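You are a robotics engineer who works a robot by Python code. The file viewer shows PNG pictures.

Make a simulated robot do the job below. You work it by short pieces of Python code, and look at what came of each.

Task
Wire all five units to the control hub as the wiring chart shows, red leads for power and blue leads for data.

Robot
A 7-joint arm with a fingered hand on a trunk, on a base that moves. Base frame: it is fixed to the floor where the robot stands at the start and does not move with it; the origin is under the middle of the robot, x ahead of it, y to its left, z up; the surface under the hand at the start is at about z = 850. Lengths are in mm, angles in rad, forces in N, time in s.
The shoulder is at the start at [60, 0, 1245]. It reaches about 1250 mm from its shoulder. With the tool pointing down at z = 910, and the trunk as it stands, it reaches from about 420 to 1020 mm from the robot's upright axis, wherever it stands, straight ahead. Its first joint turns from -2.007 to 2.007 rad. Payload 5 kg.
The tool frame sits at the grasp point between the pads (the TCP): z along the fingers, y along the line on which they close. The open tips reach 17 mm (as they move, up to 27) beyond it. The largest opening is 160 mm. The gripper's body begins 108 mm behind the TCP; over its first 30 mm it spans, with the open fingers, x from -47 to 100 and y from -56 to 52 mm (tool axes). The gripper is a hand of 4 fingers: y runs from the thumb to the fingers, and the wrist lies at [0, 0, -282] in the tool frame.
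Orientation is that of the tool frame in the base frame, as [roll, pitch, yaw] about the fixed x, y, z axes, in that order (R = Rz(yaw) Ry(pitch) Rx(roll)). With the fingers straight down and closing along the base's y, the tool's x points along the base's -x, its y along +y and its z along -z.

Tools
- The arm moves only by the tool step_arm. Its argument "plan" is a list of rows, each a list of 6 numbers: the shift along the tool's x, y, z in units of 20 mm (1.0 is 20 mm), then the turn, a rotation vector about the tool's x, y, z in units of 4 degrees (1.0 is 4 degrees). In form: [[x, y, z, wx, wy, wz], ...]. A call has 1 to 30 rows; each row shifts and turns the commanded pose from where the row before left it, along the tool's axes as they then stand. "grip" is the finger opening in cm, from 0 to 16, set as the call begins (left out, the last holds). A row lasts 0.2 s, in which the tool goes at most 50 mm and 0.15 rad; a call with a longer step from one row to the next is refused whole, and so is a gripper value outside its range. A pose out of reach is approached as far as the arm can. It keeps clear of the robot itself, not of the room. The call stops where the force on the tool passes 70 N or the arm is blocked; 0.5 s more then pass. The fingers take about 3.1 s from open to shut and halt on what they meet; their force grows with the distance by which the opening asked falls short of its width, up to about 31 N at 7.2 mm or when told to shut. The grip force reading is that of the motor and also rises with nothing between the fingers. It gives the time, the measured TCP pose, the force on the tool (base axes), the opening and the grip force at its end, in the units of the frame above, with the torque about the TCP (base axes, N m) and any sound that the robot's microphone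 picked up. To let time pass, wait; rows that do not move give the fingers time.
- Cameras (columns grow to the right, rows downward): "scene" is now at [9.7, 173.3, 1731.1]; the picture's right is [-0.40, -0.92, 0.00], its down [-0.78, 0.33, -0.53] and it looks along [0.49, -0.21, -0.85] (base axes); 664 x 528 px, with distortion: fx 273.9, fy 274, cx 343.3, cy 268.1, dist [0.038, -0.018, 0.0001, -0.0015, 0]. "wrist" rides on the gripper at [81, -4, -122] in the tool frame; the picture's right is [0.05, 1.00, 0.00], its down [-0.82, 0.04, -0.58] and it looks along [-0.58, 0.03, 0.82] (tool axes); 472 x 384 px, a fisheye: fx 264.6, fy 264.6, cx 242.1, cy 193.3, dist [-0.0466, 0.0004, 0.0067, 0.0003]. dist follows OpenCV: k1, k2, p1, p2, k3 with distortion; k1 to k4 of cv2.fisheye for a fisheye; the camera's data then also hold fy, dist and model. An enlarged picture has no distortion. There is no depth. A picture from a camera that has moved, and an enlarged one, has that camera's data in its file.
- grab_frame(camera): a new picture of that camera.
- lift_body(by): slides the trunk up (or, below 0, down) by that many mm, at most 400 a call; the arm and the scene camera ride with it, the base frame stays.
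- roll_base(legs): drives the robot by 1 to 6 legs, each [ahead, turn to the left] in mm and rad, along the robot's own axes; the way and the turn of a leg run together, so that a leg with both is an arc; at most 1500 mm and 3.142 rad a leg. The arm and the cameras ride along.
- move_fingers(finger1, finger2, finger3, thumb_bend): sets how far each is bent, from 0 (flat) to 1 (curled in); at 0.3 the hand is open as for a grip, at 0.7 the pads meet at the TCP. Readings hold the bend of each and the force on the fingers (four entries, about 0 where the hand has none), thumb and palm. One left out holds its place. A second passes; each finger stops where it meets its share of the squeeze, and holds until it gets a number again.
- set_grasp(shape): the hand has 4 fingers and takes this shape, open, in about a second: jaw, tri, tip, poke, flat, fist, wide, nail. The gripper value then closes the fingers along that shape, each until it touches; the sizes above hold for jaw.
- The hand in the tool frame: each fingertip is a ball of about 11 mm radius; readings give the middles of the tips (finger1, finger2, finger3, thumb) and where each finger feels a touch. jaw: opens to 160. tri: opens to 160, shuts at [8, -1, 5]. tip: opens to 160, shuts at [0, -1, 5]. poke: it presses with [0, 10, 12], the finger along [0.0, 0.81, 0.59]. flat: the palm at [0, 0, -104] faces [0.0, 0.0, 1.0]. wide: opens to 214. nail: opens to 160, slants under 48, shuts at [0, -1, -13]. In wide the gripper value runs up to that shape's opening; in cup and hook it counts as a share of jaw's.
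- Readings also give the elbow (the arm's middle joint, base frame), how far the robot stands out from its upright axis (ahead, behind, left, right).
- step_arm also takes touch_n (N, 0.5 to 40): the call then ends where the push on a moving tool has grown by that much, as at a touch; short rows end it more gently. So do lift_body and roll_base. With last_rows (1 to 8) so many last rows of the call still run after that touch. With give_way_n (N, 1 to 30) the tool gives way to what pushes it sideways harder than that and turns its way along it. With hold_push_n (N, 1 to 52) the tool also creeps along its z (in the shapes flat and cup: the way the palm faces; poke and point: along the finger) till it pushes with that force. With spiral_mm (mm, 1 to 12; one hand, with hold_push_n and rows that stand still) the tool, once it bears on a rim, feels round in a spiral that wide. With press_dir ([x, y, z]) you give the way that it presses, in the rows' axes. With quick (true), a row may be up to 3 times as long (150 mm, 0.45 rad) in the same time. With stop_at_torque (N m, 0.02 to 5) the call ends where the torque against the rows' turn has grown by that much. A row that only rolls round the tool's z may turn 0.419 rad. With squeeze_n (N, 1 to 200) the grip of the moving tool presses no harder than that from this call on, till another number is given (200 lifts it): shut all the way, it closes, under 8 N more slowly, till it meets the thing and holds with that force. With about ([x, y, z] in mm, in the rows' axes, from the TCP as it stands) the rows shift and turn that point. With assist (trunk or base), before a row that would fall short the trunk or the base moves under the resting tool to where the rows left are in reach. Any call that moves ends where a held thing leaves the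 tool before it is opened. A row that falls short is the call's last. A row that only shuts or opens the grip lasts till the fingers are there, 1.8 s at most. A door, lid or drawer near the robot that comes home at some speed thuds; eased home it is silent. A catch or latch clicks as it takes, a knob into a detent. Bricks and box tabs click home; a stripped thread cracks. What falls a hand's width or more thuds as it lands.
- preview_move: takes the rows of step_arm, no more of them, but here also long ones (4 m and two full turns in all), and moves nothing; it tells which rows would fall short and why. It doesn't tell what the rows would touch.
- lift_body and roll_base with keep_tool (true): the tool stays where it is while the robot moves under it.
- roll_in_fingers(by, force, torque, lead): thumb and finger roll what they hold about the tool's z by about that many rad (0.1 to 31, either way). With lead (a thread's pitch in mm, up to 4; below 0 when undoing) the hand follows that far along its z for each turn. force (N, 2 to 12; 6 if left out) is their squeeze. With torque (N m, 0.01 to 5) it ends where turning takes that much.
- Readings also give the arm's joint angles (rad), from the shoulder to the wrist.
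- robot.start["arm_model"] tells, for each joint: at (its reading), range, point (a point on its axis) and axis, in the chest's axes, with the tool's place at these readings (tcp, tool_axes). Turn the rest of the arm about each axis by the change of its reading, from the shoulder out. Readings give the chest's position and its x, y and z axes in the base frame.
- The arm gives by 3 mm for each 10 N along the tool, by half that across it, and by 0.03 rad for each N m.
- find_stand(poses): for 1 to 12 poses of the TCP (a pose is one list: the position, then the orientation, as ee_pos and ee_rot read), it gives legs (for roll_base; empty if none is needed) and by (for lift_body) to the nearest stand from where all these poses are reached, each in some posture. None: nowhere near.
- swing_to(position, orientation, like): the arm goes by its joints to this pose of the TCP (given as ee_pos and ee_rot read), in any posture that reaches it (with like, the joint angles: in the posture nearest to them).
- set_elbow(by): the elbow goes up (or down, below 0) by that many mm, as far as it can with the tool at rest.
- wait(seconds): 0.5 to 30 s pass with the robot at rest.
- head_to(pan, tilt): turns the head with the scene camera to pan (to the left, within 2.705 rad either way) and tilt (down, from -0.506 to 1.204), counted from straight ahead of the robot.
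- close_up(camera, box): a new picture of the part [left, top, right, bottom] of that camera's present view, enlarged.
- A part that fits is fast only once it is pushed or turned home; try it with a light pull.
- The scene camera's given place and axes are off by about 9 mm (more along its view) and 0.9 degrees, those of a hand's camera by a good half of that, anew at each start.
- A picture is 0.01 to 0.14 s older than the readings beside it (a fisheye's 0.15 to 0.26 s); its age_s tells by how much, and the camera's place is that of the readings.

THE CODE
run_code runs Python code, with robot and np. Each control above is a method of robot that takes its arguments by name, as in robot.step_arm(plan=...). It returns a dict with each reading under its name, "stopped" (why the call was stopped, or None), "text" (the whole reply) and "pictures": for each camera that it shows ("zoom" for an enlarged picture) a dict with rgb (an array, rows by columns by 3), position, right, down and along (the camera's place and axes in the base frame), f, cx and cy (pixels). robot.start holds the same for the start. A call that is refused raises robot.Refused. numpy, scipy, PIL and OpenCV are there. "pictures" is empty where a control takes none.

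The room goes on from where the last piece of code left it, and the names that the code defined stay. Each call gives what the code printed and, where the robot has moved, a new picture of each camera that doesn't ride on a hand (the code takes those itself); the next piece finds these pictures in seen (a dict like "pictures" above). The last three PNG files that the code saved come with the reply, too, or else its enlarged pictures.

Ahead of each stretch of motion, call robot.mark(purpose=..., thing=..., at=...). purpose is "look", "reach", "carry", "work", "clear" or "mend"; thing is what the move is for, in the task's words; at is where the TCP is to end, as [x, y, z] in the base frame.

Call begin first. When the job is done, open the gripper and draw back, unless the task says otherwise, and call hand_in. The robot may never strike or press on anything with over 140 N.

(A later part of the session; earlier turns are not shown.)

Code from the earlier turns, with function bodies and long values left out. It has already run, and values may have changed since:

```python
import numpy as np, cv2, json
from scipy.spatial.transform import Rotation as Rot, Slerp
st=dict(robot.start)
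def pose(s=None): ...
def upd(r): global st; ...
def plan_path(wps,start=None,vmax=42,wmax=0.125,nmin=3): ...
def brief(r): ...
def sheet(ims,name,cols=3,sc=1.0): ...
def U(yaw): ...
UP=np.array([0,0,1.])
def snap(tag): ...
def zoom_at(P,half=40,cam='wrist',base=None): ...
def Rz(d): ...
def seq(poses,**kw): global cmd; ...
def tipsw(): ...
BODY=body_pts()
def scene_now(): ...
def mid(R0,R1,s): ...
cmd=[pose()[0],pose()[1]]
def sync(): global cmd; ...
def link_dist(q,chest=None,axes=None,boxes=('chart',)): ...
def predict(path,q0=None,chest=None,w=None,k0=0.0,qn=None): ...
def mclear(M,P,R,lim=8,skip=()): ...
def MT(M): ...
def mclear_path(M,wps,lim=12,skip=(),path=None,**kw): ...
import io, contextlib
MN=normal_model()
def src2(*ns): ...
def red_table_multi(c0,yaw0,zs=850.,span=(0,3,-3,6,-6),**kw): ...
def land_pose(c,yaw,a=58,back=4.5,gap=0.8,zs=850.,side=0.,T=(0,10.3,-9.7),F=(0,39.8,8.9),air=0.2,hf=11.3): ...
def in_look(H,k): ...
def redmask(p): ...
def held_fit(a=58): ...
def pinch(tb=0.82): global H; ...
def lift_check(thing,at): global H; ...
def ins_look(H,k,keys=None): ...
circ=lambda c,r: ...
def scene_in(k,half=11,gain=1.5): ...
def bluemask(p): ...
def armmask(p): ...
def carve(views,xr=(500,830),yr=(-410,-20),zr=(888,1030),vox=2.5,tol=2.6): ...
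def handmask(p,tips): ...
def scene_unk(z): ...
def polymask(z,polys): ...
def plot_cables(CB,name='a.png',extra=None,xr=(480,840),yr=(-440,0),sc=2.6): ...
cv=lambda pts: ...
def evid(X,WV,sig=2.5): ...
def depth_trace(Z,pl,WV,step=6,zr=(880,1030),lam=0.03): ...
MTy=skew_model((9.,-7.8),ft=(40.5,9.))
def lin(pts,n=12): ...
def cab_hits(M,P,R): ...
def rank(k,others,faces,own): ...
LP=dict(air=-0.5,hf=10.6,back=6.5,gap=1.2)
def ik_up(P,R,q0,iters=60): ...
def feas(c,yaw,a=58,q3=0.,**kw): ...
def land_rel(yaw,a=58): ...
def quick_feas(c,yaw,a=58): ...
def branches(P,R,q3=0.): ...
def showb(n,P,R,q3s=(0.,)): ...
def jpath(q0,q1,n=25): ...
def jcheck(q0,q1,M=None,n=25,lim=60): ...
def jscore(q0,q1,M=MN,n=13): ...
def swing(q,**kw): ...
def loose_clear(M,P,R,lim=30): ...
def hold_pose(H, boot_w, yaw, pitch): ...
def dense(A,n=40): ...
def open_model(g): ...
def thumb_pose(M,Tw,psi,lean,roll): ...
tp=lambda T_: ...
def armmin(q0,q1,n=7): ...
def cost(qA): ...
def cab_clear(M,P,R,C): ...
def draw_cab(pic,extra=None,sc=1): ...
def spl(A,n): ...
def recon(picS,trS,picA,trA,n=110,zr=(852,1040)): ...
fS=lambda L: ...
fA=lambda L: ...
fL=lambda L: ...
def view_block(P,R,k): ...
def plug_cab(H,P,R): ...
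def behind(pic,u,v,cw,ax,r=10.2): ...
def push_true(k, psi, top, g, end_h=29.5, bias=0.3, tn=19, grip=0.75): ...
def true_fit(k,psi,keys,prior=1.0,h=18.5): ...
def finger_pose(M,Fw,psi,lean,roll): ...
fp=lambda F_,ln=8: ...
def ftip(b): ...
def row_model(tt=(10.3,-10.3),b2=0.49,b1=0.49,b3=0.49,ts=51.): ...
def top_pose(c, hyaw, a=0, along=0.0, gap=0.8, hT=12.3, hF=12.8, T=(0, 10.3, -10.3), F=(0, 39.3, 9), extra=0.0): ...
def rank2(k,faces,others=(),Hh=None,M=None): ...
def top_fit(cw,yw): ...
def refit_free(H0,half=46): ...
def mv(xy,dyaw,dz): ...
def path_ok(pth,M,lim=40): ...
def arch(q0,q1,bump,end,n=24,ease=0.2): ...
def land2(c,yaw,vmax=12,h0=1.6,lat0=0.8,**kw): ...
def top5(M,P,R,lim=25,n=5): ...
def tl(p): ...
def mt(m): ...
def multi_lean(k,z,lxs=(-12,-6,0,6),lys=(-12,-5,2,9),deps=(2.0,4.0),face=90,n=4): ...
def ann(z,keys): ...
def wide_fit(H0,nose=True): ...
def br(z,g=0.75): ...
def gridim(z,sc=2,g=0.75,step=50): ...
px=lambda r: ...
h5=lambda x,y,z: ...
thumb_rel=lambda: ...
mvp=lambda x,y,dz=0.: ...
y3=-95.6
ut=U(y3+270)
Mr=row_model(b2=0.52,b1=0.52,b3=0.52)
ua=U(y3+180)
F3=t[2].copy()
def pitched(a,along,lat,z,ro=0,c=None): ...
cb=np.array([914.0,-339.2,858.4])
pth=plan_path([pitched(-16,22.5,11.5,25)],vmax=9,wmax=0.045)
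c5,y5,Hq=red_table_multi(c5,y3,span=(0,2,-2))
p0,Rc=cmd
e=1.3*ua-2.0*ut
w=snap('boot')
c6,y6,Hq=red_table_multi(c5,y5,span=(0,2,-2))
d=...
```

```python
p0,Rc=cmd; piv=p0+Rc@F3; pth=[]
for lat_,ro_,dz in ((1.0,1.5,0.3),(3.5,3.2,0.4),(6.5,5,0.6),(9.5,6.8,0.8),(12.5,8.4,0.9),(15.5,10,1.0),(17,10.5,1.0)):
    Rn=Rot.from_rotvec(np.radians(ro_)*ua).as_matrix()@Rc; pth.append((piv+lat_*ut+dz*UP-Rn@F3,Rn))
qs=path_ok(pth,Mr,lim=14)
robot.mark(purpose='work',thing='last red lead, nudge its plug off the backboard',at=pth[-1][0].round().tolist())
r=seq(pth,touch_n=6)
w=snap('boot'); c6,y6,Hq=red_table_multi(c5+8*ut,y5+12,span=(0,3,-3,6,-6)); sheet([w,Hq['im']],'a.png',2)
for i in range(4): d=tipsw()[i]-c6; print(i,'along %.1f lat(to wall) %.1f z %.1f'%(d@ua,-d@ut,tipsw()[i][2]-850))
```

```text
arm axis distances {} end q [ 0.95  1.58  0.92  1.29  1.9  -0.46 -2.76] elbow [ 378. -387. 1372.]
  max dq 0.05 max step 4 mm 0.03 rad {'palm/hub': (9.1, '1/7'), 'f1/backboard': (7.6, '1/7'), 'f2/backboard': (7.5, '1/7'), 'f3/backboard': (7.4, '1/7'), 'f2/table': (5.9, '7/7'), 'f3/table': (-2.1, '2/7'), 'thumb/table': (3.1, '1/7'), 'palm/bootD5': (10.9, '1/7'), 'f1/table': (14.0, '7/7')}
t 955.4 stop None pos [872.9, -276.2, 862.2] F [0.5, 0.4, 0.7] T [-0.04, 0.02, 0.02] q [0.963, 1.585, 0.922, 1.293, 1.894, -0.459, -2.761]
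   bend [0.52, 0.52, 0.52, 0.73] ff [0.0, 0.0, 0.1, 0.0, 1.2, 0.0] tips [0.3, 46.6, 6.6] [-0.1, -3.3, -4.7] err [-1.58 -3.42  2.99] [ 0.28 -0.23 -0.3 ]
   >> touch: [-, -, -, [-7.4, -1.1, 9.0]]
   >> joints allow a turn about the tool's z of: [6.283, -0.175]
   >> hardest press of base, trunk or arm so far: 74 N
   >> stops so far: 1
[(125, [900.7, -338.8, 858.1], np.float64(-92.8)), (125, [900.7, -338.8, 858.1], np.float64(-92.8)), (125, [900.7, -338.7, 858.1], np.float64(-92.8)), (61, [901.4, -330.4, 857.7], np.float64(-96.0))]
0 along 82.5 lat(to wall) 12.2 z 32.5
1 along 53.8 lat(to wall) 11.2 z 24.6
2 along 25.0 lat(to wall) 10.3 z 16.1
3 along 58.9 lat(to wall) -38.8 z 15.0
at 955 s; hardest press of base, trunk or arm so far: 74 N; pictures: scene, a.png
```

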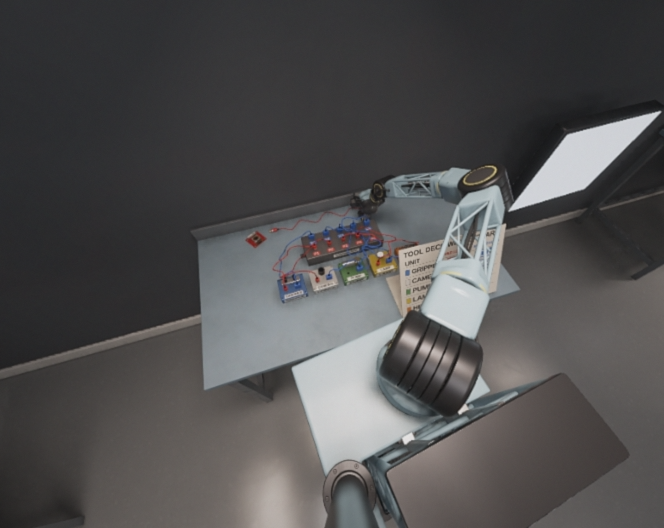

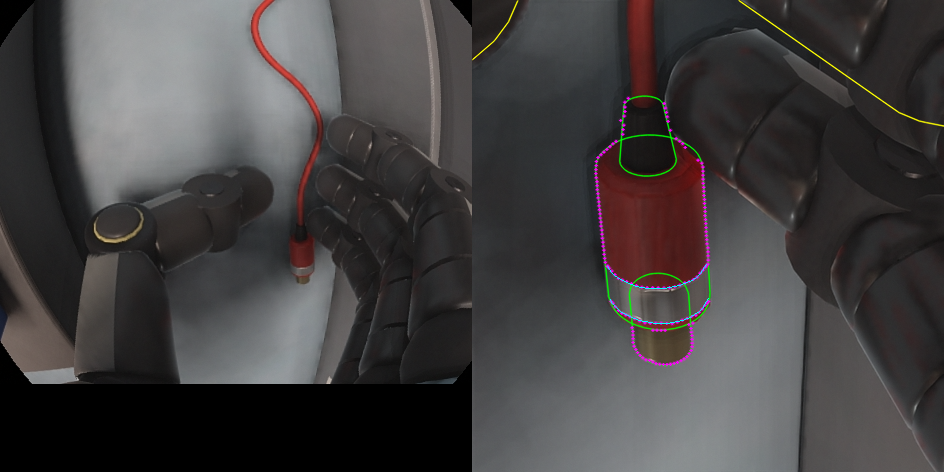

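```python
r=upd(robot.move_fingers(thumb_bend=0.82)); brief(r)
t=np.array(st['fingertips']); print(t)
w=snap('x'); c6,y6,Hq=red_table_multi(c6,y6,span=(0,2,-2))
Pg,Rg=top_pose(c6,y6+180,along=3); P,R=pose(); off=P-cmd[0]
ut=U(y6+270); ua=U(y6+180)
Pend=Pg+6.5*UP+0.5*ut; G=(t[1]+t[3])/2; G0=cmd[0]+cmd[1]@G; G1=Pend+Rg@G; pth=[]
for i in range(1,9):
    s_=i/8; e_=s_*s_*(3-2*s_); Rk=mid(cmd[1],Rg,e_); dG=G1-G0; lat_=(dG@ut)*ut; Gk=G0+lat_*min(1,s_*2.5)+(dG-lat_)*e_+UP*2.5*np.sin(np.pi*s_); pth.append((Gk-Rk@G,Rk))
    tw=pth[-1][0]+t@Rk.T+off*(1-s_); print(i,[(int(round((p_-c6)@ua)),int(round(-(p_-c6)@ut)),int(round(p_[2]-850))) for p_ in tw[1:]])
qs=path_ok(pth,Mr,lim=12); print(np.array(qs).round(2))
```

```text
t 956.4 stop None pos [872.0, -277.4, 860.1] F [0.31, -0.02, 0.29] T [0.01, 0.0, 0.0] q [0.963, 1.587, 0.923, 1.292, 1.894, -0.461, -2.763]
   bend [0.52, 0.52, 0.52, 0.83] ff [0.1, 0.1, 0.1, 0.0, 0.0, 0.0] tips [0.3, 46.6, 6.6] [0.7, 10.4, -9.3] err [-2.48 -4.62  0.89] [ 0.17 -0.21 -0.25]
   >> hardest press of base, trunk or arm so far: 74 N
   >> stops so far: 1
[[ 30.1  45.9   6.5]
 [  0.3  46.6   6.6]
 [-29.7  47.1   7.1]
 [  0.7  10.4  -9.3]]
[(128, [900.2, -340.0, 856.6], np.float64(-92.8)), (128, [900.1, -339.9, 856.7], np.float64(-92.8)), (128, [900.1, -339.9, 856.7], np.float64(-92.8)), (128, [900.1, -339.9, 856.7], np.float64(-92.8))]
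1 [(52, 15, 23), (23, 13, 15), (56, -25, 23)]
2 [(46, 16, 25), (17, 14, 17), (50, -23, 23)]
3 [(38, 17, 26), (8, 16, 20), (41, -22, 23)]
4 [(28, 17, 26), (-1, 17, 22), (31, -22, 23)]
5 [(19, 18, 27), (-11, 17, 24), (21, -22, 22)]
6 [(11, 18, 27), (-19, 18, 25), (12, -21, 21)]
7 [(5, 18, 26), (-25, 19, 26), (6, -21, 19)]
8 [(3, 18, 25), (-27, 19, 25), (4, -21, 18)]
arm axis distances {} end q [ 0.91  1.49  0.71  1.37  1.13 -0.25 -2.1 ] elbow [ 391. -377. 1411.]
  max dq 0.23 max step 12 mm 0.06 rad {'f2/table': (7.1, '1/8'), 'f3/table': (-0.6, '1/8'), 'thumb/table': (5.5, '8/8'), 'palm/hub': (7.9, '8/8')}
[[ 0.95  1.58  0.91  1.29  1.88 -0.45 -2.75]
 [ 0.94  1.56  0.88  1.3   1.84 -0.42 -2.72]
 [ 0.93  1.54  0.83  1.32  1.79 -0.37 -2.67]
 [ 0.91  1.5   0.76  1.33  1.7  -0.3  -2.57]
 [ 0.87  1.46  0.67  1.35  1.57 -0.22 -2.42]
 [ 0.86  1.45  0.64  1.36  1.33 -0.2  -2.2 ]
 [ 0.89  1.48  0.69  1.36  1.18 -0.24 -2.12]
 [ 0.91  1.49  0.71  1.37  1.13 -0.25 -2.1 ]]
at 956 s; hardest press of base, trunk or arm so far: 74 N; pictures: scene, 2564_zoom.png
```

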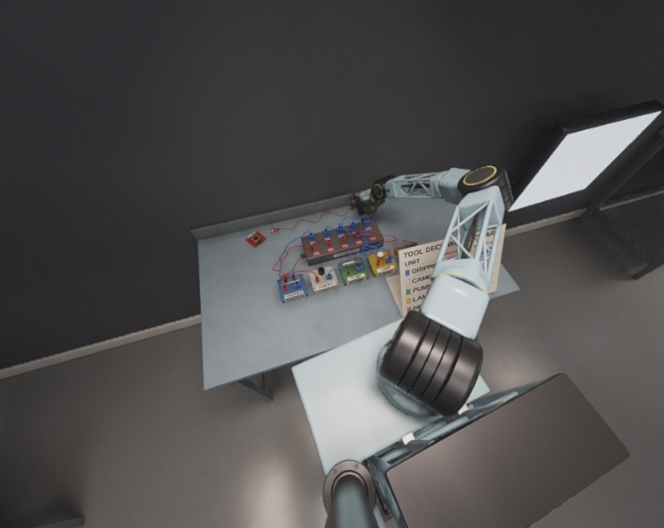

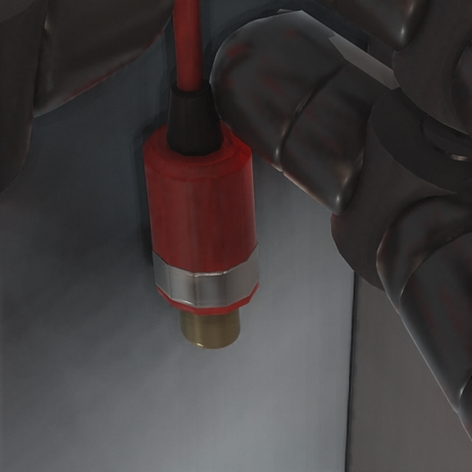

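```python
for a in (0,4,8):
    for dy in (0,6):
        Pg,Rg=top_pose(c6,y6+180+dy,a=a,along=3); print(a,dy,mclear(MT(Mr),Pg,Rg,lim=16),((Pg+t@Rg.T)[:,2]-850).round(1))
print([ (k,np.array(p).round().tolist(),r_) for k,j,p,r_ in BODY if k==4][:40])
```

```text
0 0 {'palm/hub': 2.2, 'f3/backboard': 15.0, 'f1/table': 5.7, 'f2/table': 5.7, 'f3/table': 5.7, 'thumb/table': -1.0} [18.6 18.9 18.8 11.5]
0 6 {'palm/hub': 5.4, 'f3/backboard': 12.4, 'f1/table': 5.7, 'f2/table': 5.7, 'f3/table': 5.7, 'thumb/table': -1.0} [18.6 18.9 18.8 11.5]
4 0 {'palm/hub': 4.6, 'f3/backboard': 14.9, 'f1/table': 7.4, 'f2/table': 5.3, 'f3/table': 3.2, 'thumb/table': -1.0} [20.7 18.9 16.7 11.6]
4 6 {'palm/hub': 9.8, 'f3/backboard': 12.1, 'f1/table': 7.4, 'f2/table': 5.3, 'f3/table': 3.2, 'thumb/table': -1.0} [20.7 18.9 16.7 11.6]
8 0 {'palm/hub': 7.5, 'f3/backboard': 14.7, 'f1/table': 9.1, 'f2/table': 4.9, 'f3/table': 0.8, 'thumb/table': -1.1} [22.7 18.9 14.6 11.6]
8 6 {'palm/hub': 14.4, 'f3/backboard': 11.7, 'f1/table': 9.1, 'f2/table': 4.9, 'f3/table': 0.8, 'thumb/table': -1.1} [22.7 18.9 14.6 11.6]
[(4, [-28, -34, -125], 21.0), (4, [-28, 0, -125], 21.0), (4, [-28, 34, -125], 21.0), (4, [0, -34, -125], 21.0), (4, [0, 0, -125], 21.0), (4, [0, 34, -125], 21.0), (4, [28, -34, -125], 21.0), (4, [28, 0, -125], 21.0), (4, [28, 34, -125], 21.0), (4, [-28, -34, -150], 21.0), (4, [-28, 0, -150], 21.0), (4, [-28, 34, -150], 21.0), (4, [0, -34, -150], 21.0), (4, [0, 0, -150], 21.0), (4, [0, 34, -150], 21.0), (4, [28, -34, -150], 21.0), (4, [28, 0, -150], 21.0), (4, [28, 34, -150], 21.0)]
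at 956 s; hardest press of base, trunk or arm so far: 74 N; pictures: none, as the robot has not moved
```

```python
TP=dict(a=3,along=3,T=(0,10.4,-9.8),hT=12.6,hF=12.6)
Pg,Rg=top_pose(c6,y6+184,**TP); print(mclear(MT(Mr),Pg,Rg,lim=16))
Pend=Pg+6.0*UP+0.3*ut-off*0.3; G1=Pend+Rg@G; dG=G1-G0; lat_=(dG@ut)*ut; pth=[]
for sl_,e_,hz in ((0.7,0,1.5),(1.2,0.04,3.5),(1.3,0.16,4),(1.2,0.33,4),(1.1,0.52,3.5),(1,0.7,2.5),(1,0.85,1.5),(1,0.95,0.5),(1,1,0),(1,1,0)):
    Rk=mid(cmd[1],Rg,e_); Gk=G0+lat_*sl_+(dG-lat_)*e_+UP*hz; pth.append((Gk-Rk@G,Rk)); tw=pth[-1][0]+t@Rk.T+off*(1-0.7*e_); print([(int(round((p_-c6)@ua)),int(round(-(p_-c6)@ut)),int(round(p_[2]-850))) for p_ in tw[1:]])
qs=path_ok(pth,Mr,lim=12)
robot.mark(purpose='reach',thing='last red lead, its plug by the backboard',at=Pg.round().tolist())
r=seq(pth)
w=snap('pre'); c7,y7,Hq=red_table_multi(c6,y6,span=(0,3,-3,-6)); sheet([w,Hq['im']],'a.png',2)
for i in range(4): d=tipsw()[i]-c7; print(i,'along %.1f lat(to wall) %.1f z %.1f'%(d@ua,-d@ut,tipsw()[i][2]-850))
```

```text
{'palm/hub': 9.5, 'f3/backboard': 12.6, 'f1/table': 6.4, 'f2/table': 4.9, 'f3/table': 3.3, 'thumb/table': 0.8}
[(53, 16, 24), (25, 13, 16), (58, -24, 24)]
[(51, 17, 26), (23, 15, 18), (56, -22, 26)]
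[(46, 18, 27), (16, 16, 19), (49, -22, 26)]
[(37, 18, 27), (8, 17, 21), (40, -22, 25)]
[(28, 18, 27), (-2, 18, 22), (29, -22, 24)]
[(19, 18, 27), (-11, 19, 23), (19, -22, 22)]
[(12, 18, 26), (-18, 20, 23), (11, -21, 20)]
[(7, 18, 25), (-23, 21, 23), (5, -21, 19)]
[(4, 18, 25), (-26, 21, 23), (2, -21, 18)]
[(4, 18, 25), (-26, 21, 23), (2, -21, 18)]
arm axis distances {} end q [ 0.94  1.52  0.75  1.32  1.63 -0.24 -2.68] elbow [ 380. -386. 1399.]
  max dq 0.05 max step 12 mm 0.06 rad {'f2/table': (7.4, '1/10'), 'f3/table': (-0.6, '1/10'), 'thumb/table': (6.5, '9/10')}
t 958.5 stop None pos [873.4, -339.0, 855.2] F [-0.9, -0.2, -0.4] T [-0.03, 0.0, 0.01] q [0.941, 1.534, 0.75, 1.3, 1.641, -0.234, -2.697]
   bend [0.52, 0.52, 0.52, 0.83] ff [0.0, 0.1, 0.1, 0.0, 0.0, 0.1] tips [0.3, 46.6, 6.6] [0.7, 10.4, -9.3] err [-3.11 -3.65  0.74] [ 0.38  0.02 -0.37]
   >> joints allow a turn about the tool's z of: [6.283, -0.349]
   >> hardest press of base, trunk or arm so far: 74 N
   >> stops so far: 1
[(66, [899.5, -339.1, 858.6], np.float64(-93.2)), (64, [899.4, -339.0, 858.6], np.float64(-94.0)), (63, [899.5, -339.0, 858.6], np.float64(-94.0)), (60, [899.5, -339.1, 858.6], np.float64(-92.4))]
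0 along 30.3 lat(to wall) 14.0 z 26.5
1 along 0.6 lat(to wall) 16.6 z 25.1
2 along -29.2 lat(to wall) 19.1 z 23.1
3 along -1.1 lat(to wall) -22.4 z 18.7
at 959 s; hardest press of base, trunk or arm so far: 74 N; pictures: scene, a.png
```

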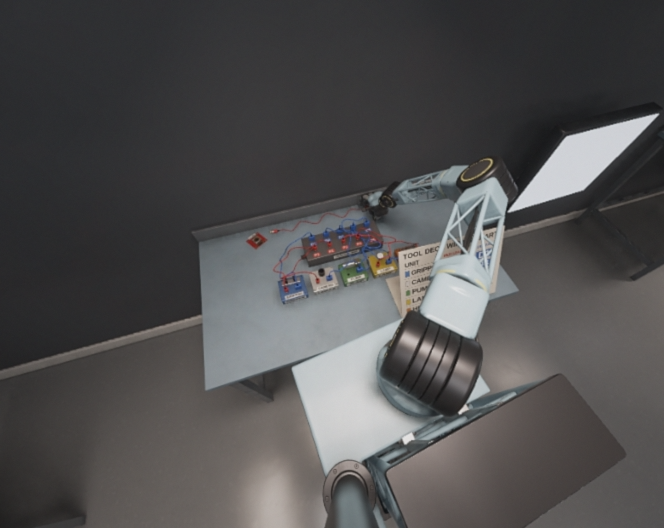

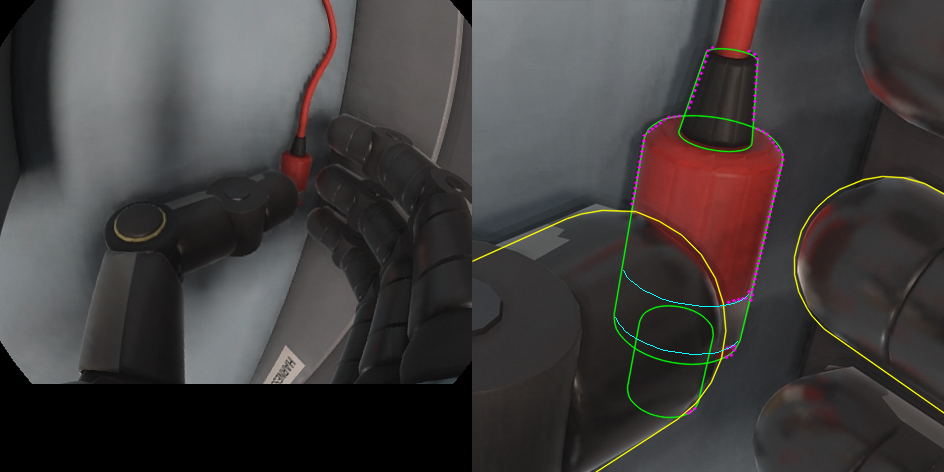

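```python
p0,Rc=cmd; e=3.2*ua-1.0*ut
r=seq([(p0+e*0.7-UP*1.8,Rc),(p0+e-UP*3.8,Rc),(p0+e-UP*5.4,Rc)])
for i in range(4): d=tipsw()[i]-c7; print(i,'along %.1f lat(to wall) %.1f z %.1f'%(d@ua,-d@ut,tipsw()[i][2]-850))
if abs(st['force'][2])<6 and tipsw()[3][2]-850<14.8:
    r=upd(robot.move_fingers(finger2=0.66)); brief(r)
    w=snap('top'); P,R=pose(); Ht=refit_free(dict(c=R.T@(c7+0.8*ut-P),R=R.T@Rz(y7))); sheet([w,Ht['im']],'a.png',2); print(P+R@Ht['c'],tipsw()[:,2]-850)
```

```text
t 959.3 stop None pos [875.4, -337.6, 850.6] F [0.0, -0.2, 0.0] T [0.0, 0.0, -0.01] q [0.932, 1.541, 0.745, 1.292, 1.634, -0.23, -2.686]
   bend [0.52, 0.52, 0.52, 0.83] ff [0.1, 0.0, 0.1, 0.0, 0.1, 0.0] tips [0.3, 46.6, 6.6] [0.7, 10.4, -9.3] err [-2.26 -5.39  1.54] [ 0.15  0.07 -0.48]
   >> joints allow a turn about the tool's z of: [6.283, -0.349]
   >> hardest press of base, trunk or arm so far: 74 N
   >> stops so far: 1
0 along 31.8 lat(to wall) 16.0 z 21.8
1 along 2.1 lat(to wall) 18.5 z 20.4
2 along -27.7 lat(to wall) 21.0 z 18.6
3 along 0.5 lat(to wall) -20.5 z 14.1
t 960.4 stop None pos [875.8, -337.4, 851.6] F [0.89, -0.15, 1.74] T [-0.01, -0.09, 0.03] q [0.932, 1.538, 0.744, 1.293, 1.628, -0.225, -2.679]
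   bend [0.52, 0.55, 0.52, 0.83] ff [0.0, 5.1, 0.0, 0.0, 1.7, 0.0] tips [0.0, 38.7, 8.8] [0.7, 10.4, -9.3] err [-1.86 -5.19  2.54] [ 0.27 -0.16 -0.38]
   >> touch: [-, [1.0, 30.0, 7.5], -, [-0.6, 16.4, -0.8]]
   >> hardest press of base, trunk or arm so far: 74 N
   >> stops so far: 1
inl 54 c [-1.4 22.8  7.4] axis [-0.99 -0.06 -0.1 ] plug beyond pinch line 7.4 back 1.1 forces [0.0, 5.1, 0.0, 0.0, 1.7, 0.0]
[ 898.98 -338.81  857.85] [22.98 15.41 19.73 15.1 ]
at 960 s; hardest press of base, trunk or arm so far: 74 N; pictures: scene, a.png
```

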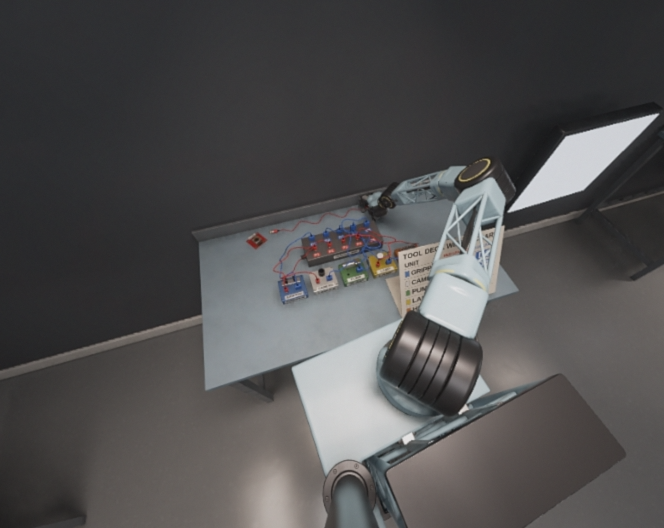

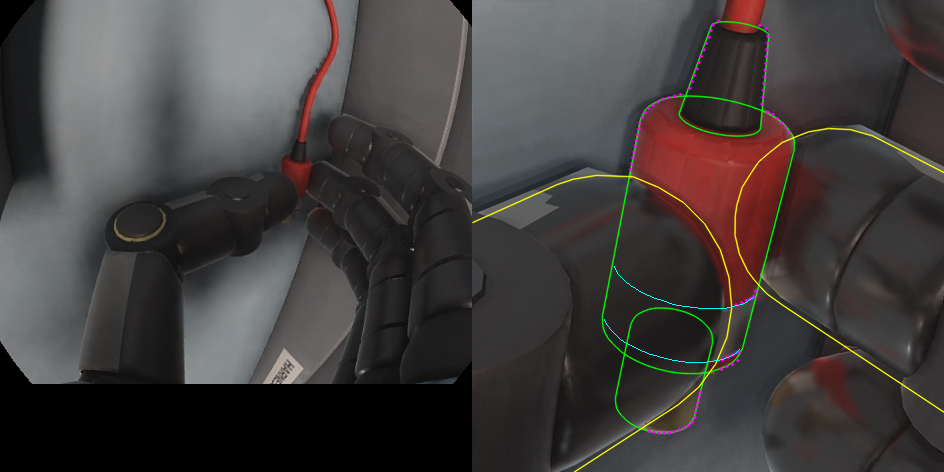

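```python
r=upd(robot.move_fingers(finger2=0.525))
p0,Rc=cmd; piv=p0+Rc@np.array(st['fingertips'][3]); dR=Rot.from_rotvec(np.radians(1.5)*ua).as_matrix()
e=1.5*ua
r=seq([(piv+e*0.6-UP*1.0+mid(np.eye(3),dR,0.5)@(p0-piv),mid(np.eye(3),dR,0.5)@Rc),(piv+e-UP*1.9+dR@(p0-piv),dR@Rc),(piv+e-UP*1.9+dR@(p0-piv),dR@Rc)])
for i in range(4): d=tipsw()[i]-c7; print(i,'along %.1f lat(to wall) %.1f z %.1f'%(d@ua,-d@ut,tipsw()[i][2]-850))
P,R=pose(); print('closed finger z',(P+R@np.array([0,38.7,8.8]))[2]-850)
```

```text
t 962.1 stop None pos [875.2, -336.6, 847.9] F [-0.3, 0.5, 1.5] T [-0.02, 0.01, -0.01] q [0.932, 1.548, 0.759, 1.283, 1.662, -0.262, -2.721]
   bend [0.52, 0.52, 0.52, 0.83] ff [0.0, 0.0, 0.0, 0.1, 1.7, 0.0] tips [-0.1, 45.1, 9.5] [-0.7, 10.9, -9.6] err [-2.18 -5.91  0.64] [ 0.17 -0.34 -0.25]
   >> touch: [-, -, -, [-1.3, 4.5, 1.2]]
   >> joints allow a turn about the tool's z of: [6.283, -0.175]
   >> hardest press of base, trunk or arm so far: 74 N
   >> stops so far: 1
0 along 32.9 lat(to wall) 16.1 z 18.3
1 along 3.1 lat(to wall) 18.9 z 13.6
2 along -26.6 lat(to wall) 21.2 z 15.0
3 along 0.1 lat(to wall) -20.1 z 11.7
closed finger z 10.85226546218746
at 962 s; hardest press of base, trunk or arm so far: 74 N; pictures: scene
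```

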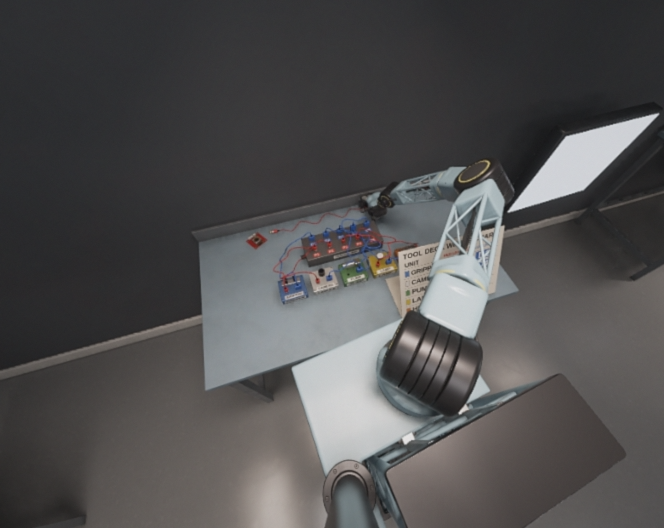

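```python
r=upd(robot.move_fingers(finger2=0.66)); brief(r)
robot.mark(purpose='carry',thing='last red lead, its plug out to the open table',at=[690,-605,858])
p0,Rc=cmd; r=seq([(p0+UP*1.5,Rc),(p0+UP*3.2,Rc),(p0+UP*5,Rc)])
w=snap('top'); P,R=pose(); Ht=refit_free(Ht); sheet([w,Ht['im']],'a.png',2); print(P+R@Ht['c'],tipsw()[:,2]-850)
```

```text
t 963.0 stop None pos [875.3, -336.4, 850.9] F [0.72, 0.36, 3.3] T [0.0, -0.11, -0.05] q [0.932, 1.546, 0.759, 1.285, 1.66, -0.258, -2.717]
   bend [0.52, 0.55, 0.52, 0.82] ff [0.0, 8.1, 0.0, 0.0, 7.2, 0.1] tips [-0.4, 38.6, 8.7] [0.2, 9.3, -9.5] err [-2.08 -5.71  3.64] [-0.06 -0.52 -0.37]
   >> touch: [-, [0.8, 31.3, 7.7], -, [-0.7, 15.3, -0.1]]
   >> hardest press of base, trunk or arm so far: 74 N
   >> stops so far: 1
t 964.0 stop None pos [874.8, -335.4, 853.5] F [0.6, -0.1, 0.3] T [0.02, 0.05, 0.04] q [0.934, 1.541, 0.761, 1.29, 1.662, -0.264, -2.717]
   bend [0.52, 0.56, 0.52, 0.81] ff [0.1, 6.1, 0.1, 0.0, 6.3, 0.0] tips [0.3, 36.8, 7.9] [0.0, 8.1, -7.6] err [-2.58 -4.71  1.24] [ 0.11 -0.46 -0.43]
   >> touch: [-, [0.6, 29.2, 8.6], -, [-1.3, 15.3, -0.2]]
   >> joints allow a turn about the tool's z of: [6.283, -0.175]
   >> hardest press of base, trunk or arm so far: 74 N
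   >> stops so far: 1
inl 62 c [-2.3 22.   6. ] axis [-0.99 -0.07 -0.1 ] plug beyond pinch line 5.4 back 1.9 forces [0.1, 6.1, 0.1, 0.0, 6.3, 0.0]
[ 896.61 -337.77  859.95] [23.97 16.3  20.75 14.22]
at 964 s; hardest press of base, trunk or arm so far: 74 N; pictures: scene, a.png
```

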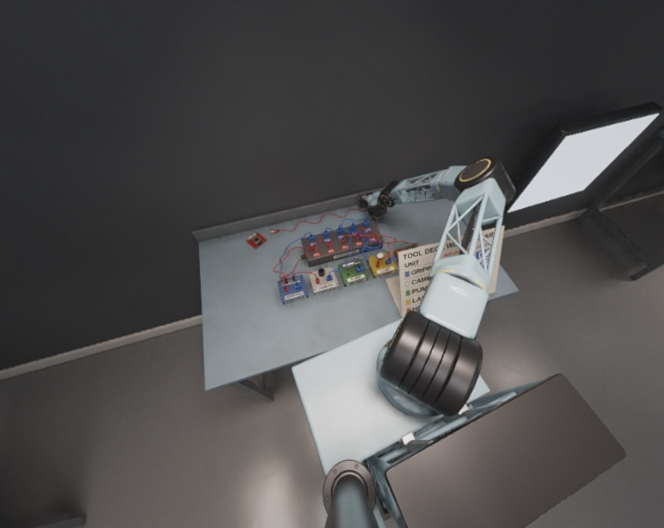

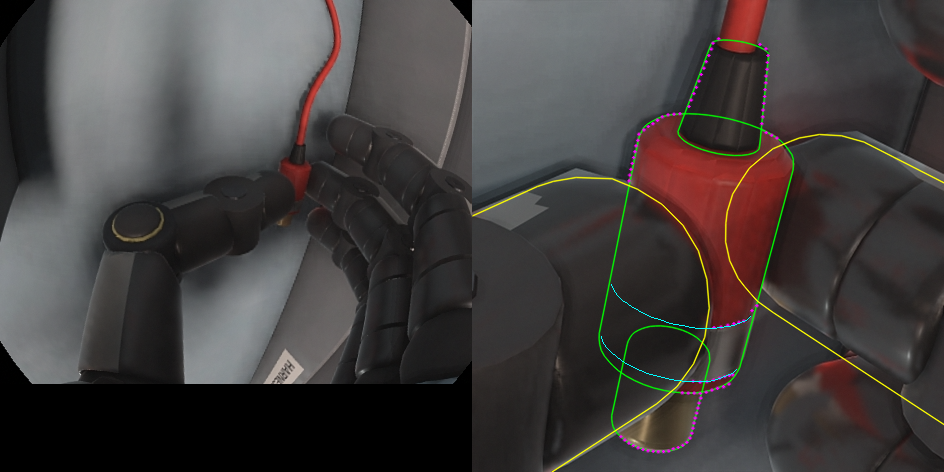

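```python
P,R=pose(); R0=cmd[1].copy(); cw0=cmd[0]+R0@Ht['c']; cread=P+R@Ht['c']
def mv2(xy,dyaw,dz,da=0):
    Rn=Rz(dyaw)@Rot.from_rotvec(np.radians(da)*ut).as_matrix()@R0; return np.array([xy[0],xy[1],cw0[2]+dz])+(cw0-cread)*[1,1,0]*0.5-Rn@Ht['c'],Rn
Mh=row_model(tt=(8.1,-7.6),b2=0.56,b1=0.52,b3=0.52)
wps=[mv2((884,-400),6,3),mv2((815,-505),24,3),mv2((708,-592),41,2)]
pth=plan_path(wps,vmax=22,wmax=0.08); qs=path_ok(pth,Mh,lim=12); print(np.array(qs)[::2].round(2)); print([min(link_dist(q_,boxes=('chart',)).values()) for q_ in qs])
```

```text
arm axis distances {'fore/chart': (54, '17/17')} end q [ 1.23  1.87  1.37  0.6   2.15 -1.19 -4.68] elbow [ 259. -432. 1257.]
  max dq 0.17 max step 22 mm 0.05 rad {'f3/backboard': (11.4, '1/17'), 'f1/table': (9.1, '1/17'), 'f2/table': (1.6, '1/17'), 'f3/table': (5.9, '1/17'), 'thumb/table': (1.2, '1/17')}
[[ 0.95  1.56  0.8   1.27  1.71 -0.3  -2.83]
 [ 1.05  1.64  0.94  1.21  1.82 -0.41 -3.16]
 [ 1.12  1.72  1.06  1.14  1.91 -0.52 -3.47]
 [ 1.18  1.77  1.16  1.06  1.98 -0.65 -3.76]
 [ 1.21  1.82  1.24  0.96  2.04 -0.78 -4.01]
 [ 1.23  1.84  1.29  0.87  2.08 -0.89 -4.21]
 [ 1.24  1.86  1.33  0.79  2.11 -1.   -4.39]
 [ 1.24  1.87  1.35  0.69  2.14 -1.11 -4.56]
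 [ 1.23  1.87  1.37  0.6   2.15 -1.19 -4.68]]
[184, 170, 155, 139, 125, 111, 100, 91, 84, 77, 72, 67, 63, 60, 57, 55, 54]
at 964 s; hardest press of base, trunk or arm so far: 74 N; pictures: none, as the robot has not moved
```

```python
res=[]
for dy1 in (-10,-5,0,5):
    for da1 in (6,10,14,18,22):
        for f2_ in (0.3,0.7):
            wps=[mv2((890,-385),dy1,4+abs(da1)*0.35,da1),mv2((830,-495),18,4+abs(da1)*0.35*f2_,da1*f2_),mv2((708,-592),41,2,2)]
            pth=plan_path(wps,vmax=20,wmax=0.06); qs=np.array(predict(pth)); dq=np.abs(np.diff(np.vstack([st['joint angles'],qs]),axis=0)).max()
            if qs[:,6].min()<-2.9 or qs[:,4].max()>2.75: continue
            res.append((min(min(link_dist(q_,boxes=('chart',)).values()) for q_ in qs[::2].tolist()+[qs[-1]]),round(dq,2),dy1,da1,f2_,qs[-1].round(2).tolist(),mclear_path(Mh,None,path=pth,lim=8)))
res.sort(key=lambda r:-r[0])
for r_ in res[:12]: print(r_)
```

```text
(143, np.float64(0.25), -5, 18, 0.7, [0.85, 1.61, -0.23, 0.67, 0.9, 1.11, -2.1], {'f2/table': (2.1, '1/22'), 'f3/table': (7.1, '1/22'), 'thumb/table': (1.6, '1/22'), 'f1/table': (7.4, '6/22')})
(143, np.float64(0.36), 0, 18, 0.7, [0.85, 1.61, -0.25, 0.67, 0.93, 1.11, -2.11], {'f2/table': (2.1, '1/22'), 'f3/table': (7.1, '1/22'), 'thumb/table': (1.6, '1/22'), 'f1/table': (7.5, '6/22')})
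(143, np.float64(0.37), 0, 22, 0.3, [0.85, 1.61, -0.23, 0.67, 0.9, 1.11, -2.1], {'f2/table': (2.1, '1/23'), 'f3/table': (7.1, '1/23'), 'thumb/table': (1.6, '1/23'), 'f1/table': (6.4, '7/23')})
(143, np.float64(0.35), 5, 22, 0.3, [0.85, 1.61, -0.24, 0.67, 0.92, 1.11, -2.11], {'f2/table': (2.1, '1/23'), 'f3/table': (7.1, '1/23'), 'thumb/table': (1.6, '1/23'), 'f1/table': (6.5, '7/23')})
(142, np.float64(0.26), -10, 18, 0.7, [0.86, 1.61, -0.22, 0.67, 0.89, 1.1, -2.1], {'f2/table': (1.9, '1/24'), 'f3/table': (6.9, '1/24'), 'thumb/table': (1.5, '1/24'), 'f1/table': (7.4, '6/24')})
(141, np.float64(0.17), 0, 22, 0.7, [0.88, 1.6, -0.15, 0.67, 0.82, 1.09, -2.08], {'f2/table': (2.1, '1/23'), 'f3/table': (7.1, '1/23'), 'thumb/table': (1.6, '1/23'), 'f1/table': (6.3, '8/23')})
(141, np.float64(0.18), 5, 22, 0.7, [0.87, 1.6, -0.17, 0.67, 0.84, 1.09, -2.09], {'f2/table': (2.1, '1/23'), 'f3/table': (7.1, '1/23'), 'thumb/table': (1.6, '1/23'), 'f1/table': (6.3, '8/23')})
(140, np.float64(0.2), -10, 22, 0.7, [0.89, 1.6, -0.13, 0.67, 0.79, 1.08, -2.08], {'f2/table': (1.9, '1/25'), 'f3/table': (6.9, '1/25'), 'thumb/table': (1.5, '1/25'), 'f1/table': (6.2, '8/25')})
(140, np.float64(0.18), -5, 22, 0.7, [0.88, 1.6, -0.14, 0.67, 0.8, 1.08, -2.08], {'f2/table': (2.0, '1/23'), 'f3/table': (7.0, '1/23'), 'thumb/table': (1.6, '1/23'), 'f1/table': (6.2, '8/23')})
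at 964 s; hardest press of base, trunk or arm so far: 74 N; pictures: none, as the robot has not moved
```

```python
wps=[mv2((892,-392),0,11.5,22),mv2((830,-495),18,9,15),mv2((708,-592),41,2.5,2)]
pth=plan_path(wps,vmax=20,wmax=0.06); qs=path_ok(pth,Mh,lim=22); print(np.array(qs)[:9].round(2))
cl=mclear_path(Mh,None,path=pth,lim=22)
if all(v_[0]>7 for k_,v_ in cl.items() if 'table' not in k_):
    r=seq(pth+[pth[-1]])
    w=snap('top carried'); P,R=pose(); Ht=refit_free(Ht); sheet([w,Ht['im']],'a.png',2); ax=R@Ht['R'][:,0]; print(P+R@Ht['c'],'yaw %.1f pitch %.1f'%(np.degrees(np.arctan2(ax[1],ax[0])),np.degrees(np.arcsin(ax[2]))),tipsw()[:,2]-850)
```

```text
arm axis distances {} end q [ 0.87  1.6  -0.17  0.67  0.84  1.09 -2.09] elbow [ 374. -386. 1356.]
  max dq 0.18 max step 20 mm 0.06 rad {'palm/hub': (14.6, '1/22'), 'f1/backboard': (18.6, '1/22'), 'f2/backboard': (20.5, '1/22'), 'f3/backboard': (10.9, '1/22'), 'f1/table': (6.1, '7/22'), 'f2/table': (2.1, '1/22'), 'f3/table': (7.1, '1/22'), 'thumb/table': (1.6, '1/22'), 'cam/hub': (17.4, '8/22')}
[[ 0.91  1.52  0.73  1.29  1.62 -0.26 -2.66]
 [ 0.87  1.49  0.67  1.3   1.51 -0.24 -2.52]
 [ 0.85  1.47  0.64  1.31  1.35 -0.26 -2.36]
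 [ 0.85  1.47  0.65  1.32  1.21 -0.31 -2.26]
 [ 0.86  1.48  0.66  1.33  1.11 -0.36 -2.2 ]
 [ 0.86  1.48  0.66  1.34  1.03 -0.41 -2.15]
 [ 0.86  1.48  0.66  1.34  0.99 -0.43 -2.15]
 [ 0.88  1.47  0.64  1.34  0.98 -0.39 -2.18]
 [ 0.89  1.45  0.6   1.33  1.03 -0.31 -2.25]]
t 968.9 stop None pos [687.1, -604.4, 854.4] F [0.0, 0.5, -0.3] T [-0.01, 0.02, -0.01] q [0.89, 1.59, -0.133, 0.681, 0.787, 1.084, -2.075]
   bend [0.52, 0.57, 0.52, 0.81] ff [0.0, 5.8, 0.0, 0.1, 6.0, 0.1] tips [-0.3, 35.5, 9.2] [-0.3, 7.4, -6.8] err [-4.41 -1.97 -0.33] [ 0.14  0.25 -0.26]
   >> touch: [-, [-0.6, 27.8, 8.0], -, [-1.4, 13.8, 0.4]]
   >> joints allow a turn about the tool's z of: [5.061, -1.047]
   >> hardest press of base, trunk or arm so far: 74 N
   >> stops so far: 1
inl 61 c [-2.  20.3  7.3] axis [-1.   -0.05 -0.08] plug beyond pinch line 5.9 back 1.3 forces [0.0, 5.8, 0.0, 0.1, 6.0, 0.1]
[ 704.28 -591.86  858.65] yaw -52.7 pitch 1.2 [23.42 14.98 22.1  14.05]
at 969 s; hardest press of base, trunk or arm so far: 74 N; pictures: scene, a.png
```

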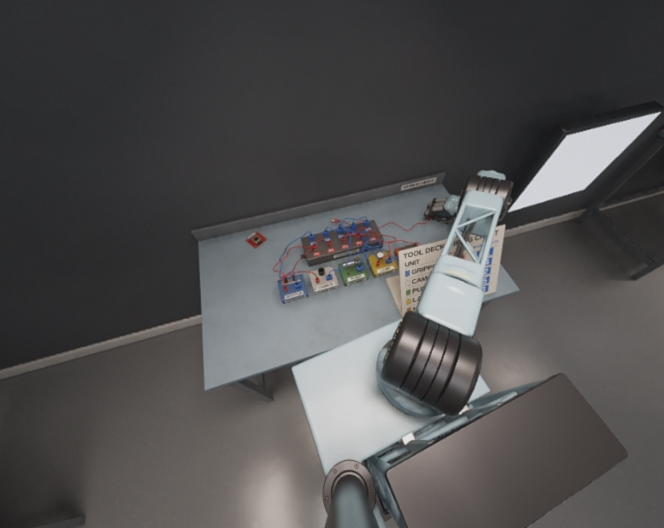

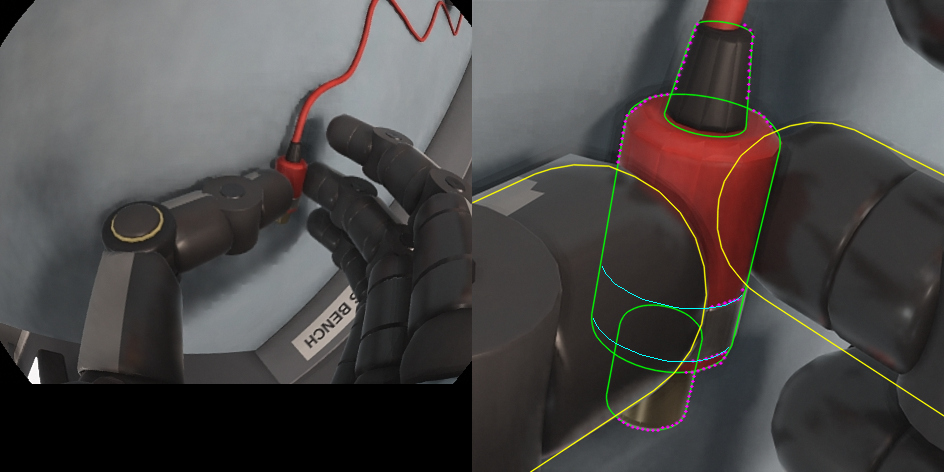

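```python
p0,Rc=cmd; r=seq([(p0-UP*0.7,Rc),(p0-UP*1.4,Rc)])
robot.mark(purpose='clear',thing='last red lead, plug laid on the open table',at=(p0+50*UP).round().tolist())
r=upd(robot.move_fingers(finger1=0,finger3=0,finger2=0.485)); brief(r)
p0,Rc=cmd; e=U(-52.7+270)
r=seq([(p0+UP*3+e*1.5,Rc),(p0+UP*12+e*3,Rc),(p0+UP*30+e*4,Rc),(p0+UP*52+e*4,Rc),(p0+UP*52+e*4,Rc)])
w=snap('laid'); 
res=[]
for y_ in (-55,-65,-75):
    with contextlib.redirect_stdout(io.StringIO()): res.append(red_table_multi(np.array([706,-592,858.4]),y_,span=(0,4,8,-4,13)))
c,yaw,Hq=max(res,key=lambda r_:r_[2]['inl']); print(c,yaw,Hq['inl']); s=scene_now()
sheet([w,Hq['im'],zoom_at(np.array([800,-380,858.]),60,cam='scene',base=s)],'a.png',3)
```

```text
t 969.5 stop None pos [687.3, -606.1, 854.0] F [0.5, -0.6, 0.4] T [0.01, -0.02, 0.02] q [0.89, 1.593, -0.131, 0.675, 0.787, 1.084, -2.073]
   bend [0.52, 0.57, 0.52, 0.81] ff [0.0, 6.2, 0.0, 0.1, 6.2, 0.0] tips [-0.3, 35.5, 9.2] [-0.3, 7.4, -6.8] err [-4.21 -3.67  0.67] [ 0.09  0.05 -0.26]
   >> touch: [-, [1.2, 27.5, 8.9], -, [-2.0, 13.9, -0.5]]
   >> joints allow a turn about the tool's z of: [5.061, -1.047]
   >> hardest press of base, trunk or arm so far: 74 N
   >> stops so far: 1
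t 970.8 stop None pos [687.2, -606.0, 853.7] F [0.0, 0.01, 0.15] T [-0.01, -0.01, 0.0] q [0.89, 1.593, -0.131, 0.677, 0.787, 1.084, -2.075]
   bend [0.26, 0.48, 0.26, 0.8] ff [0.0, 0.1, 0.1, 0.1, 0.0, 0.0] tips [0.4, 55.3, 7.1] [-0.1, 6.7, -8.5] err [-4.31 -3.57  0.37] [ 0.09  0.05 -0.26]
   >> hardest press of base, trunk or arm so far: 74 N
   >> stops so far: 1
t 972.3 stop None pos [684.6, -608.5, 906.3] F [0.0, -1.2, -0.5] T [0.01, -0.03, -0.02] q [0.892, 1.478, -0.12, 0.803, 0.777, 1.077, -2.089]
   bend [0.05, 0.48, 0.01, 0.8] ff [0.0, 0.0, 0.0, 0.0, 0.0, 0.0] tips [0.4, 55.3, 7.1] [-0.1, 6.7, -8.5] err [-3.73 -3.64  0.97] [ 0.09  0.05 -0.26]
   >> joints allow a turn about the tool's z of: [5.236, -1.047]
   >> hardest press of base, trunk or arm so far: 74 N
   >> stops so far: 1
[ 708.72 -591.3   859.08] -78.7629562137715 177.79901103654316
at 972 s; hardest press of base, trunk or arm so far: 74 N; pictures: scene, a.png
```

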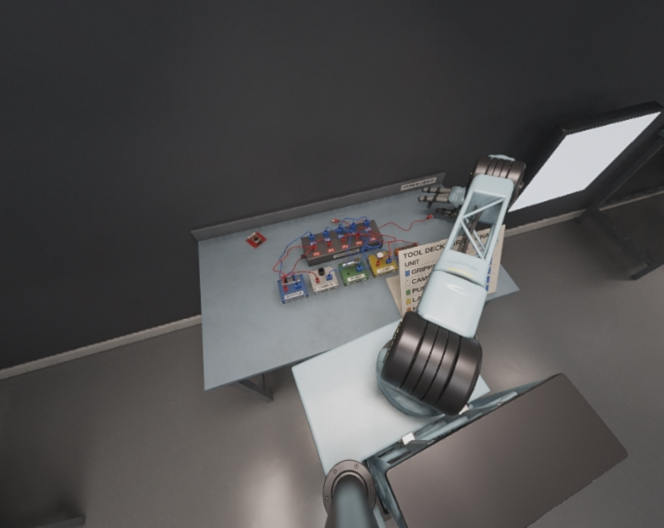

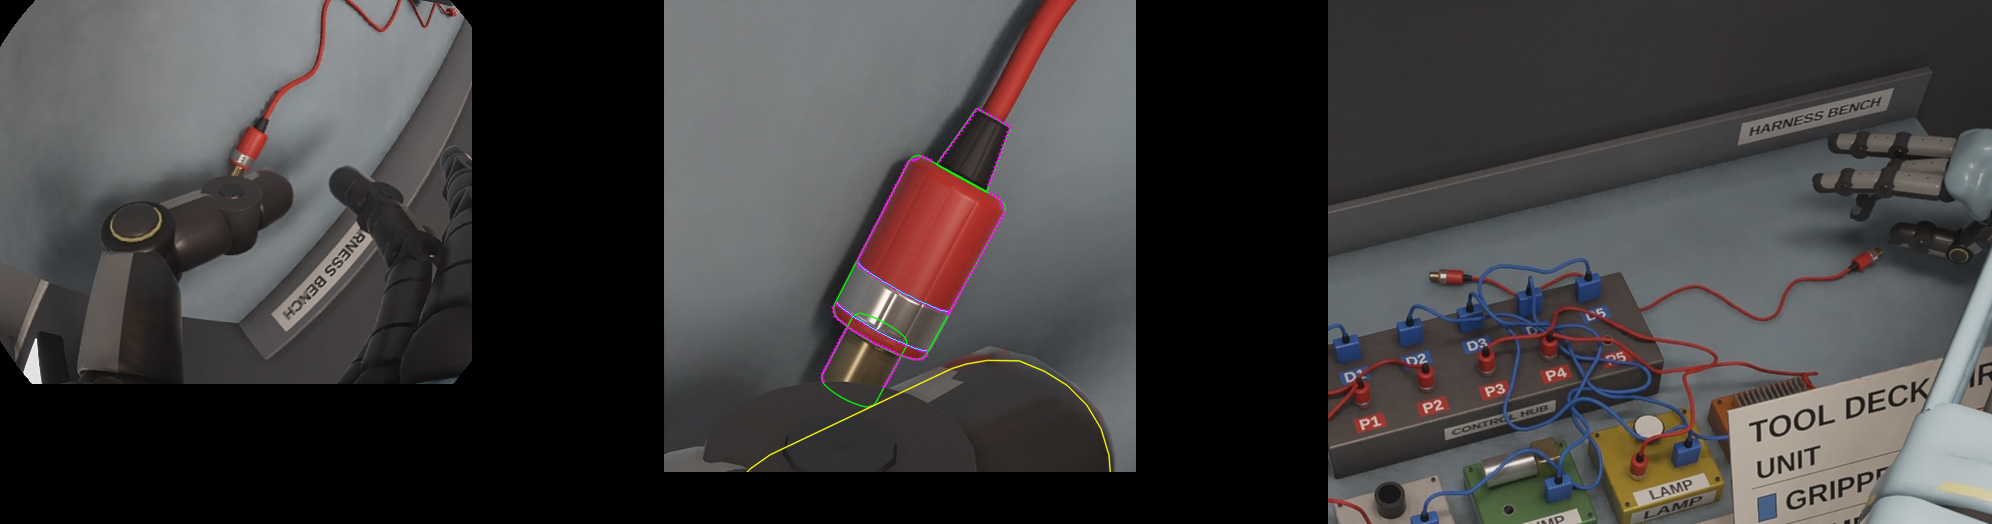

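```python
for sd in (2,6,10):
    Pl,Rl=land_pose(c,yaw,**dict(LP,side=sd,back=6,air=-0.2)); print(sd,mclear(MT(MTy),Pl,Rl,lim=40)); showb('',Pl,Rl)
sd=4
Pl,Rl=land_pose(c,yaw,**dict(LP,side=sd,back=6,air=-0.2)); Ph=Pl+32*UP+10*U(yaw+90)
q0=np.array(st['joint angles']); qh=branches(Ph,Rl)[1]; print(q0,qh)
pth=arch(q0,qh,[0,-0.33,0,0.46,0,0,0],(Ph,Rl),n=30); qs=path_ok(pth,MN,lim=40); print(np.array(qs)[::3].round(2)); print(np.array([p for p,_ in pth])[::3].round())
```

```text
2 {'f2/table': -1.1, 'f3/table': 5.7, 'thumb/table': -1.1, 'palm/table': 12.5}
           [ 0.44  1.69  0.    0.74 -1.33  1.11 -2.65] [ 1.82 -1.11  0.49] 129 wdrum/wall
6 {'wrist/hub': 38.7, 'f2/table': -1.1, 'f3/table': 5.7, 'thumb/table': -1.1, 'palm/table': 12.5}
           [ 0.44  1.64  0.    0.84 -1.41  1.06 -2.59] [ 1.73 -1.06  0.55] 142 wdrum/wall
10 {'wrist/hub': 33.4, 'f2/table': -1.1, 'f3/table': 5.7, 'thumb/table': -1.1, 'palm/table': 12.5, 'wrist/plugD5': 37.9}
           [ 0.45  1.61  0.    0.94 -1.5   1.01 -2.53] [ 1.64 -1.01  0.61] 155 wdrum/wall
[ 0.89  1.48 -0.12  0.8   0.78  1.08 -2.09] [ 0.43  1.61  0.    0.84  1.79 -1.09  0.51]
arm axis distances {'wdrum/wall': (125, '30/30')} end q [ 0.52  1.62  0.21  0.84  1.58 -1.19  0.52] elbow [ 495. -241. 1344.]
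  max dq 0.18 max step 15 mm 0.15 rad {'thumb/table': (18.2, '30/30'), 'f2/table': (26.4, '30/30'), 'f3/table': (37.3, '30/30')}
[[ 0.87  1.45 -0.12  0.85  0.81  1.02 -2.02]
 [ 0.83  1.38 -0.13  0.97  0.91  0.84 -1.82]
 [ 0.77  1.31 -0.14  1.08  1.03  0.66 -1.59]
 [ 0.71  1.25 -0.15  1.19  1.18  0.45 -1.34]
 [ 0.65  1.22 -0.16  1.26  1.35  0.21 -1.09]
 [ 0.75  1.22  0.12  1.28  1.35 -0.2  -0.85]
 [ 0.72  1.28  0.18  1.23  1.32 -0.48 -0.44]
 [ 0.66  1.37  0.19  1.14  1.38 -0.71 -0.12]
 [ 0.6   1.46  0.2   1.03  1.45 -0.9   0.15]
 [ 0.55  1.55  0.2   0.91  1.53 -1.08  0.38]]
[[ 701. -606.  911.]
 [ 735. -608.  930.]
 [ 762. -611.  949.]
 [ 781. -615.  966.]
 [ 791. -623.  977.]
 [ 794. -633.  978.]
 [ 793. -640.  968.]
 [ 788. -639.  951.]
 [ 777. -628.  928.]
 [ 760. -606.  904.]]
at 972 s; hardest press of base, trunk or arm so far: 74 N; pictures: none, as the robot has not moved
```

```python
robot.mark(purpose='reach',thing='last red lead, its plug on the open table',at=Pl.round().tolist())
r=seq(pth,grip=2.6)
r=upd(robot.move_fingers(finger1=0,finger3=0,thumb_bend=0.82,finger2=0.485)); brief(r)
w=snap('hover'); c2,y2,Hq=red_table_multi(c,yaw); sheet([w,Hq['im']],'a.png',2)
```

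```text
t 978.8 stop None pos [741.3, -590.0, 888.1] F [0.3, 0.2, 0.0] T [-0.01, -0.01, 0.0] q [0.501, 1.59, 0.136, 0.867, 1.641, -1.152, 0.532]
   bend [0.02, 0.64, 0.02, 0.63] ff [0.0, 0.0, 0.0, 0.0, 0.0, 0.0] tips [0.2, 23.2, 5.8] [0.1, -26.0, 4.3] err [-4.19 -2.53  0.52] [-0.07 -0.11 -0.23]
   >> joints allow a turn about the tool's z of: [2.443, -3.491]
   >> hardest press of base, trunk or arm so far: 74 N
   >> stops so far: 1
t 979.9 stop None pos [741.7, -590.3, 888.4] F [-0.01, 0.03, -0.04] T [0.01, 0.01, 0.02] q [0.501, 1.592, 0.136, 0.866, 1.641, -1.152, 0.529]
   bend [0.0, 0.48, 0.01, 0.82] ff [0.0, 0.0, 0.0, 0.0, 0.0, 0.0] tips [0.0, 53.1, 5.9] [-0.4, 9.9, -10.2] err [-3.79 -2.83  0.82] [-0.09 -0.03 -0.26]
   >> hardest press of base, trunk or arm so far: 74 N
   >> stops so far: 1
[(54, [707.4, -591.6, 858.2], np.float64(-78.6)), (54, [707.4, -591.6, 858.2], np.float64(-78.7)), (54, [707.5, -591.6, 858.3], np.float64(-78.6)), (53, [707.4, -591.6, 858.2], np.float64(-78.7))]
at 980 s; hardest press of base, trunk or arm so far: 74 N; pictures: scene, a.png
```

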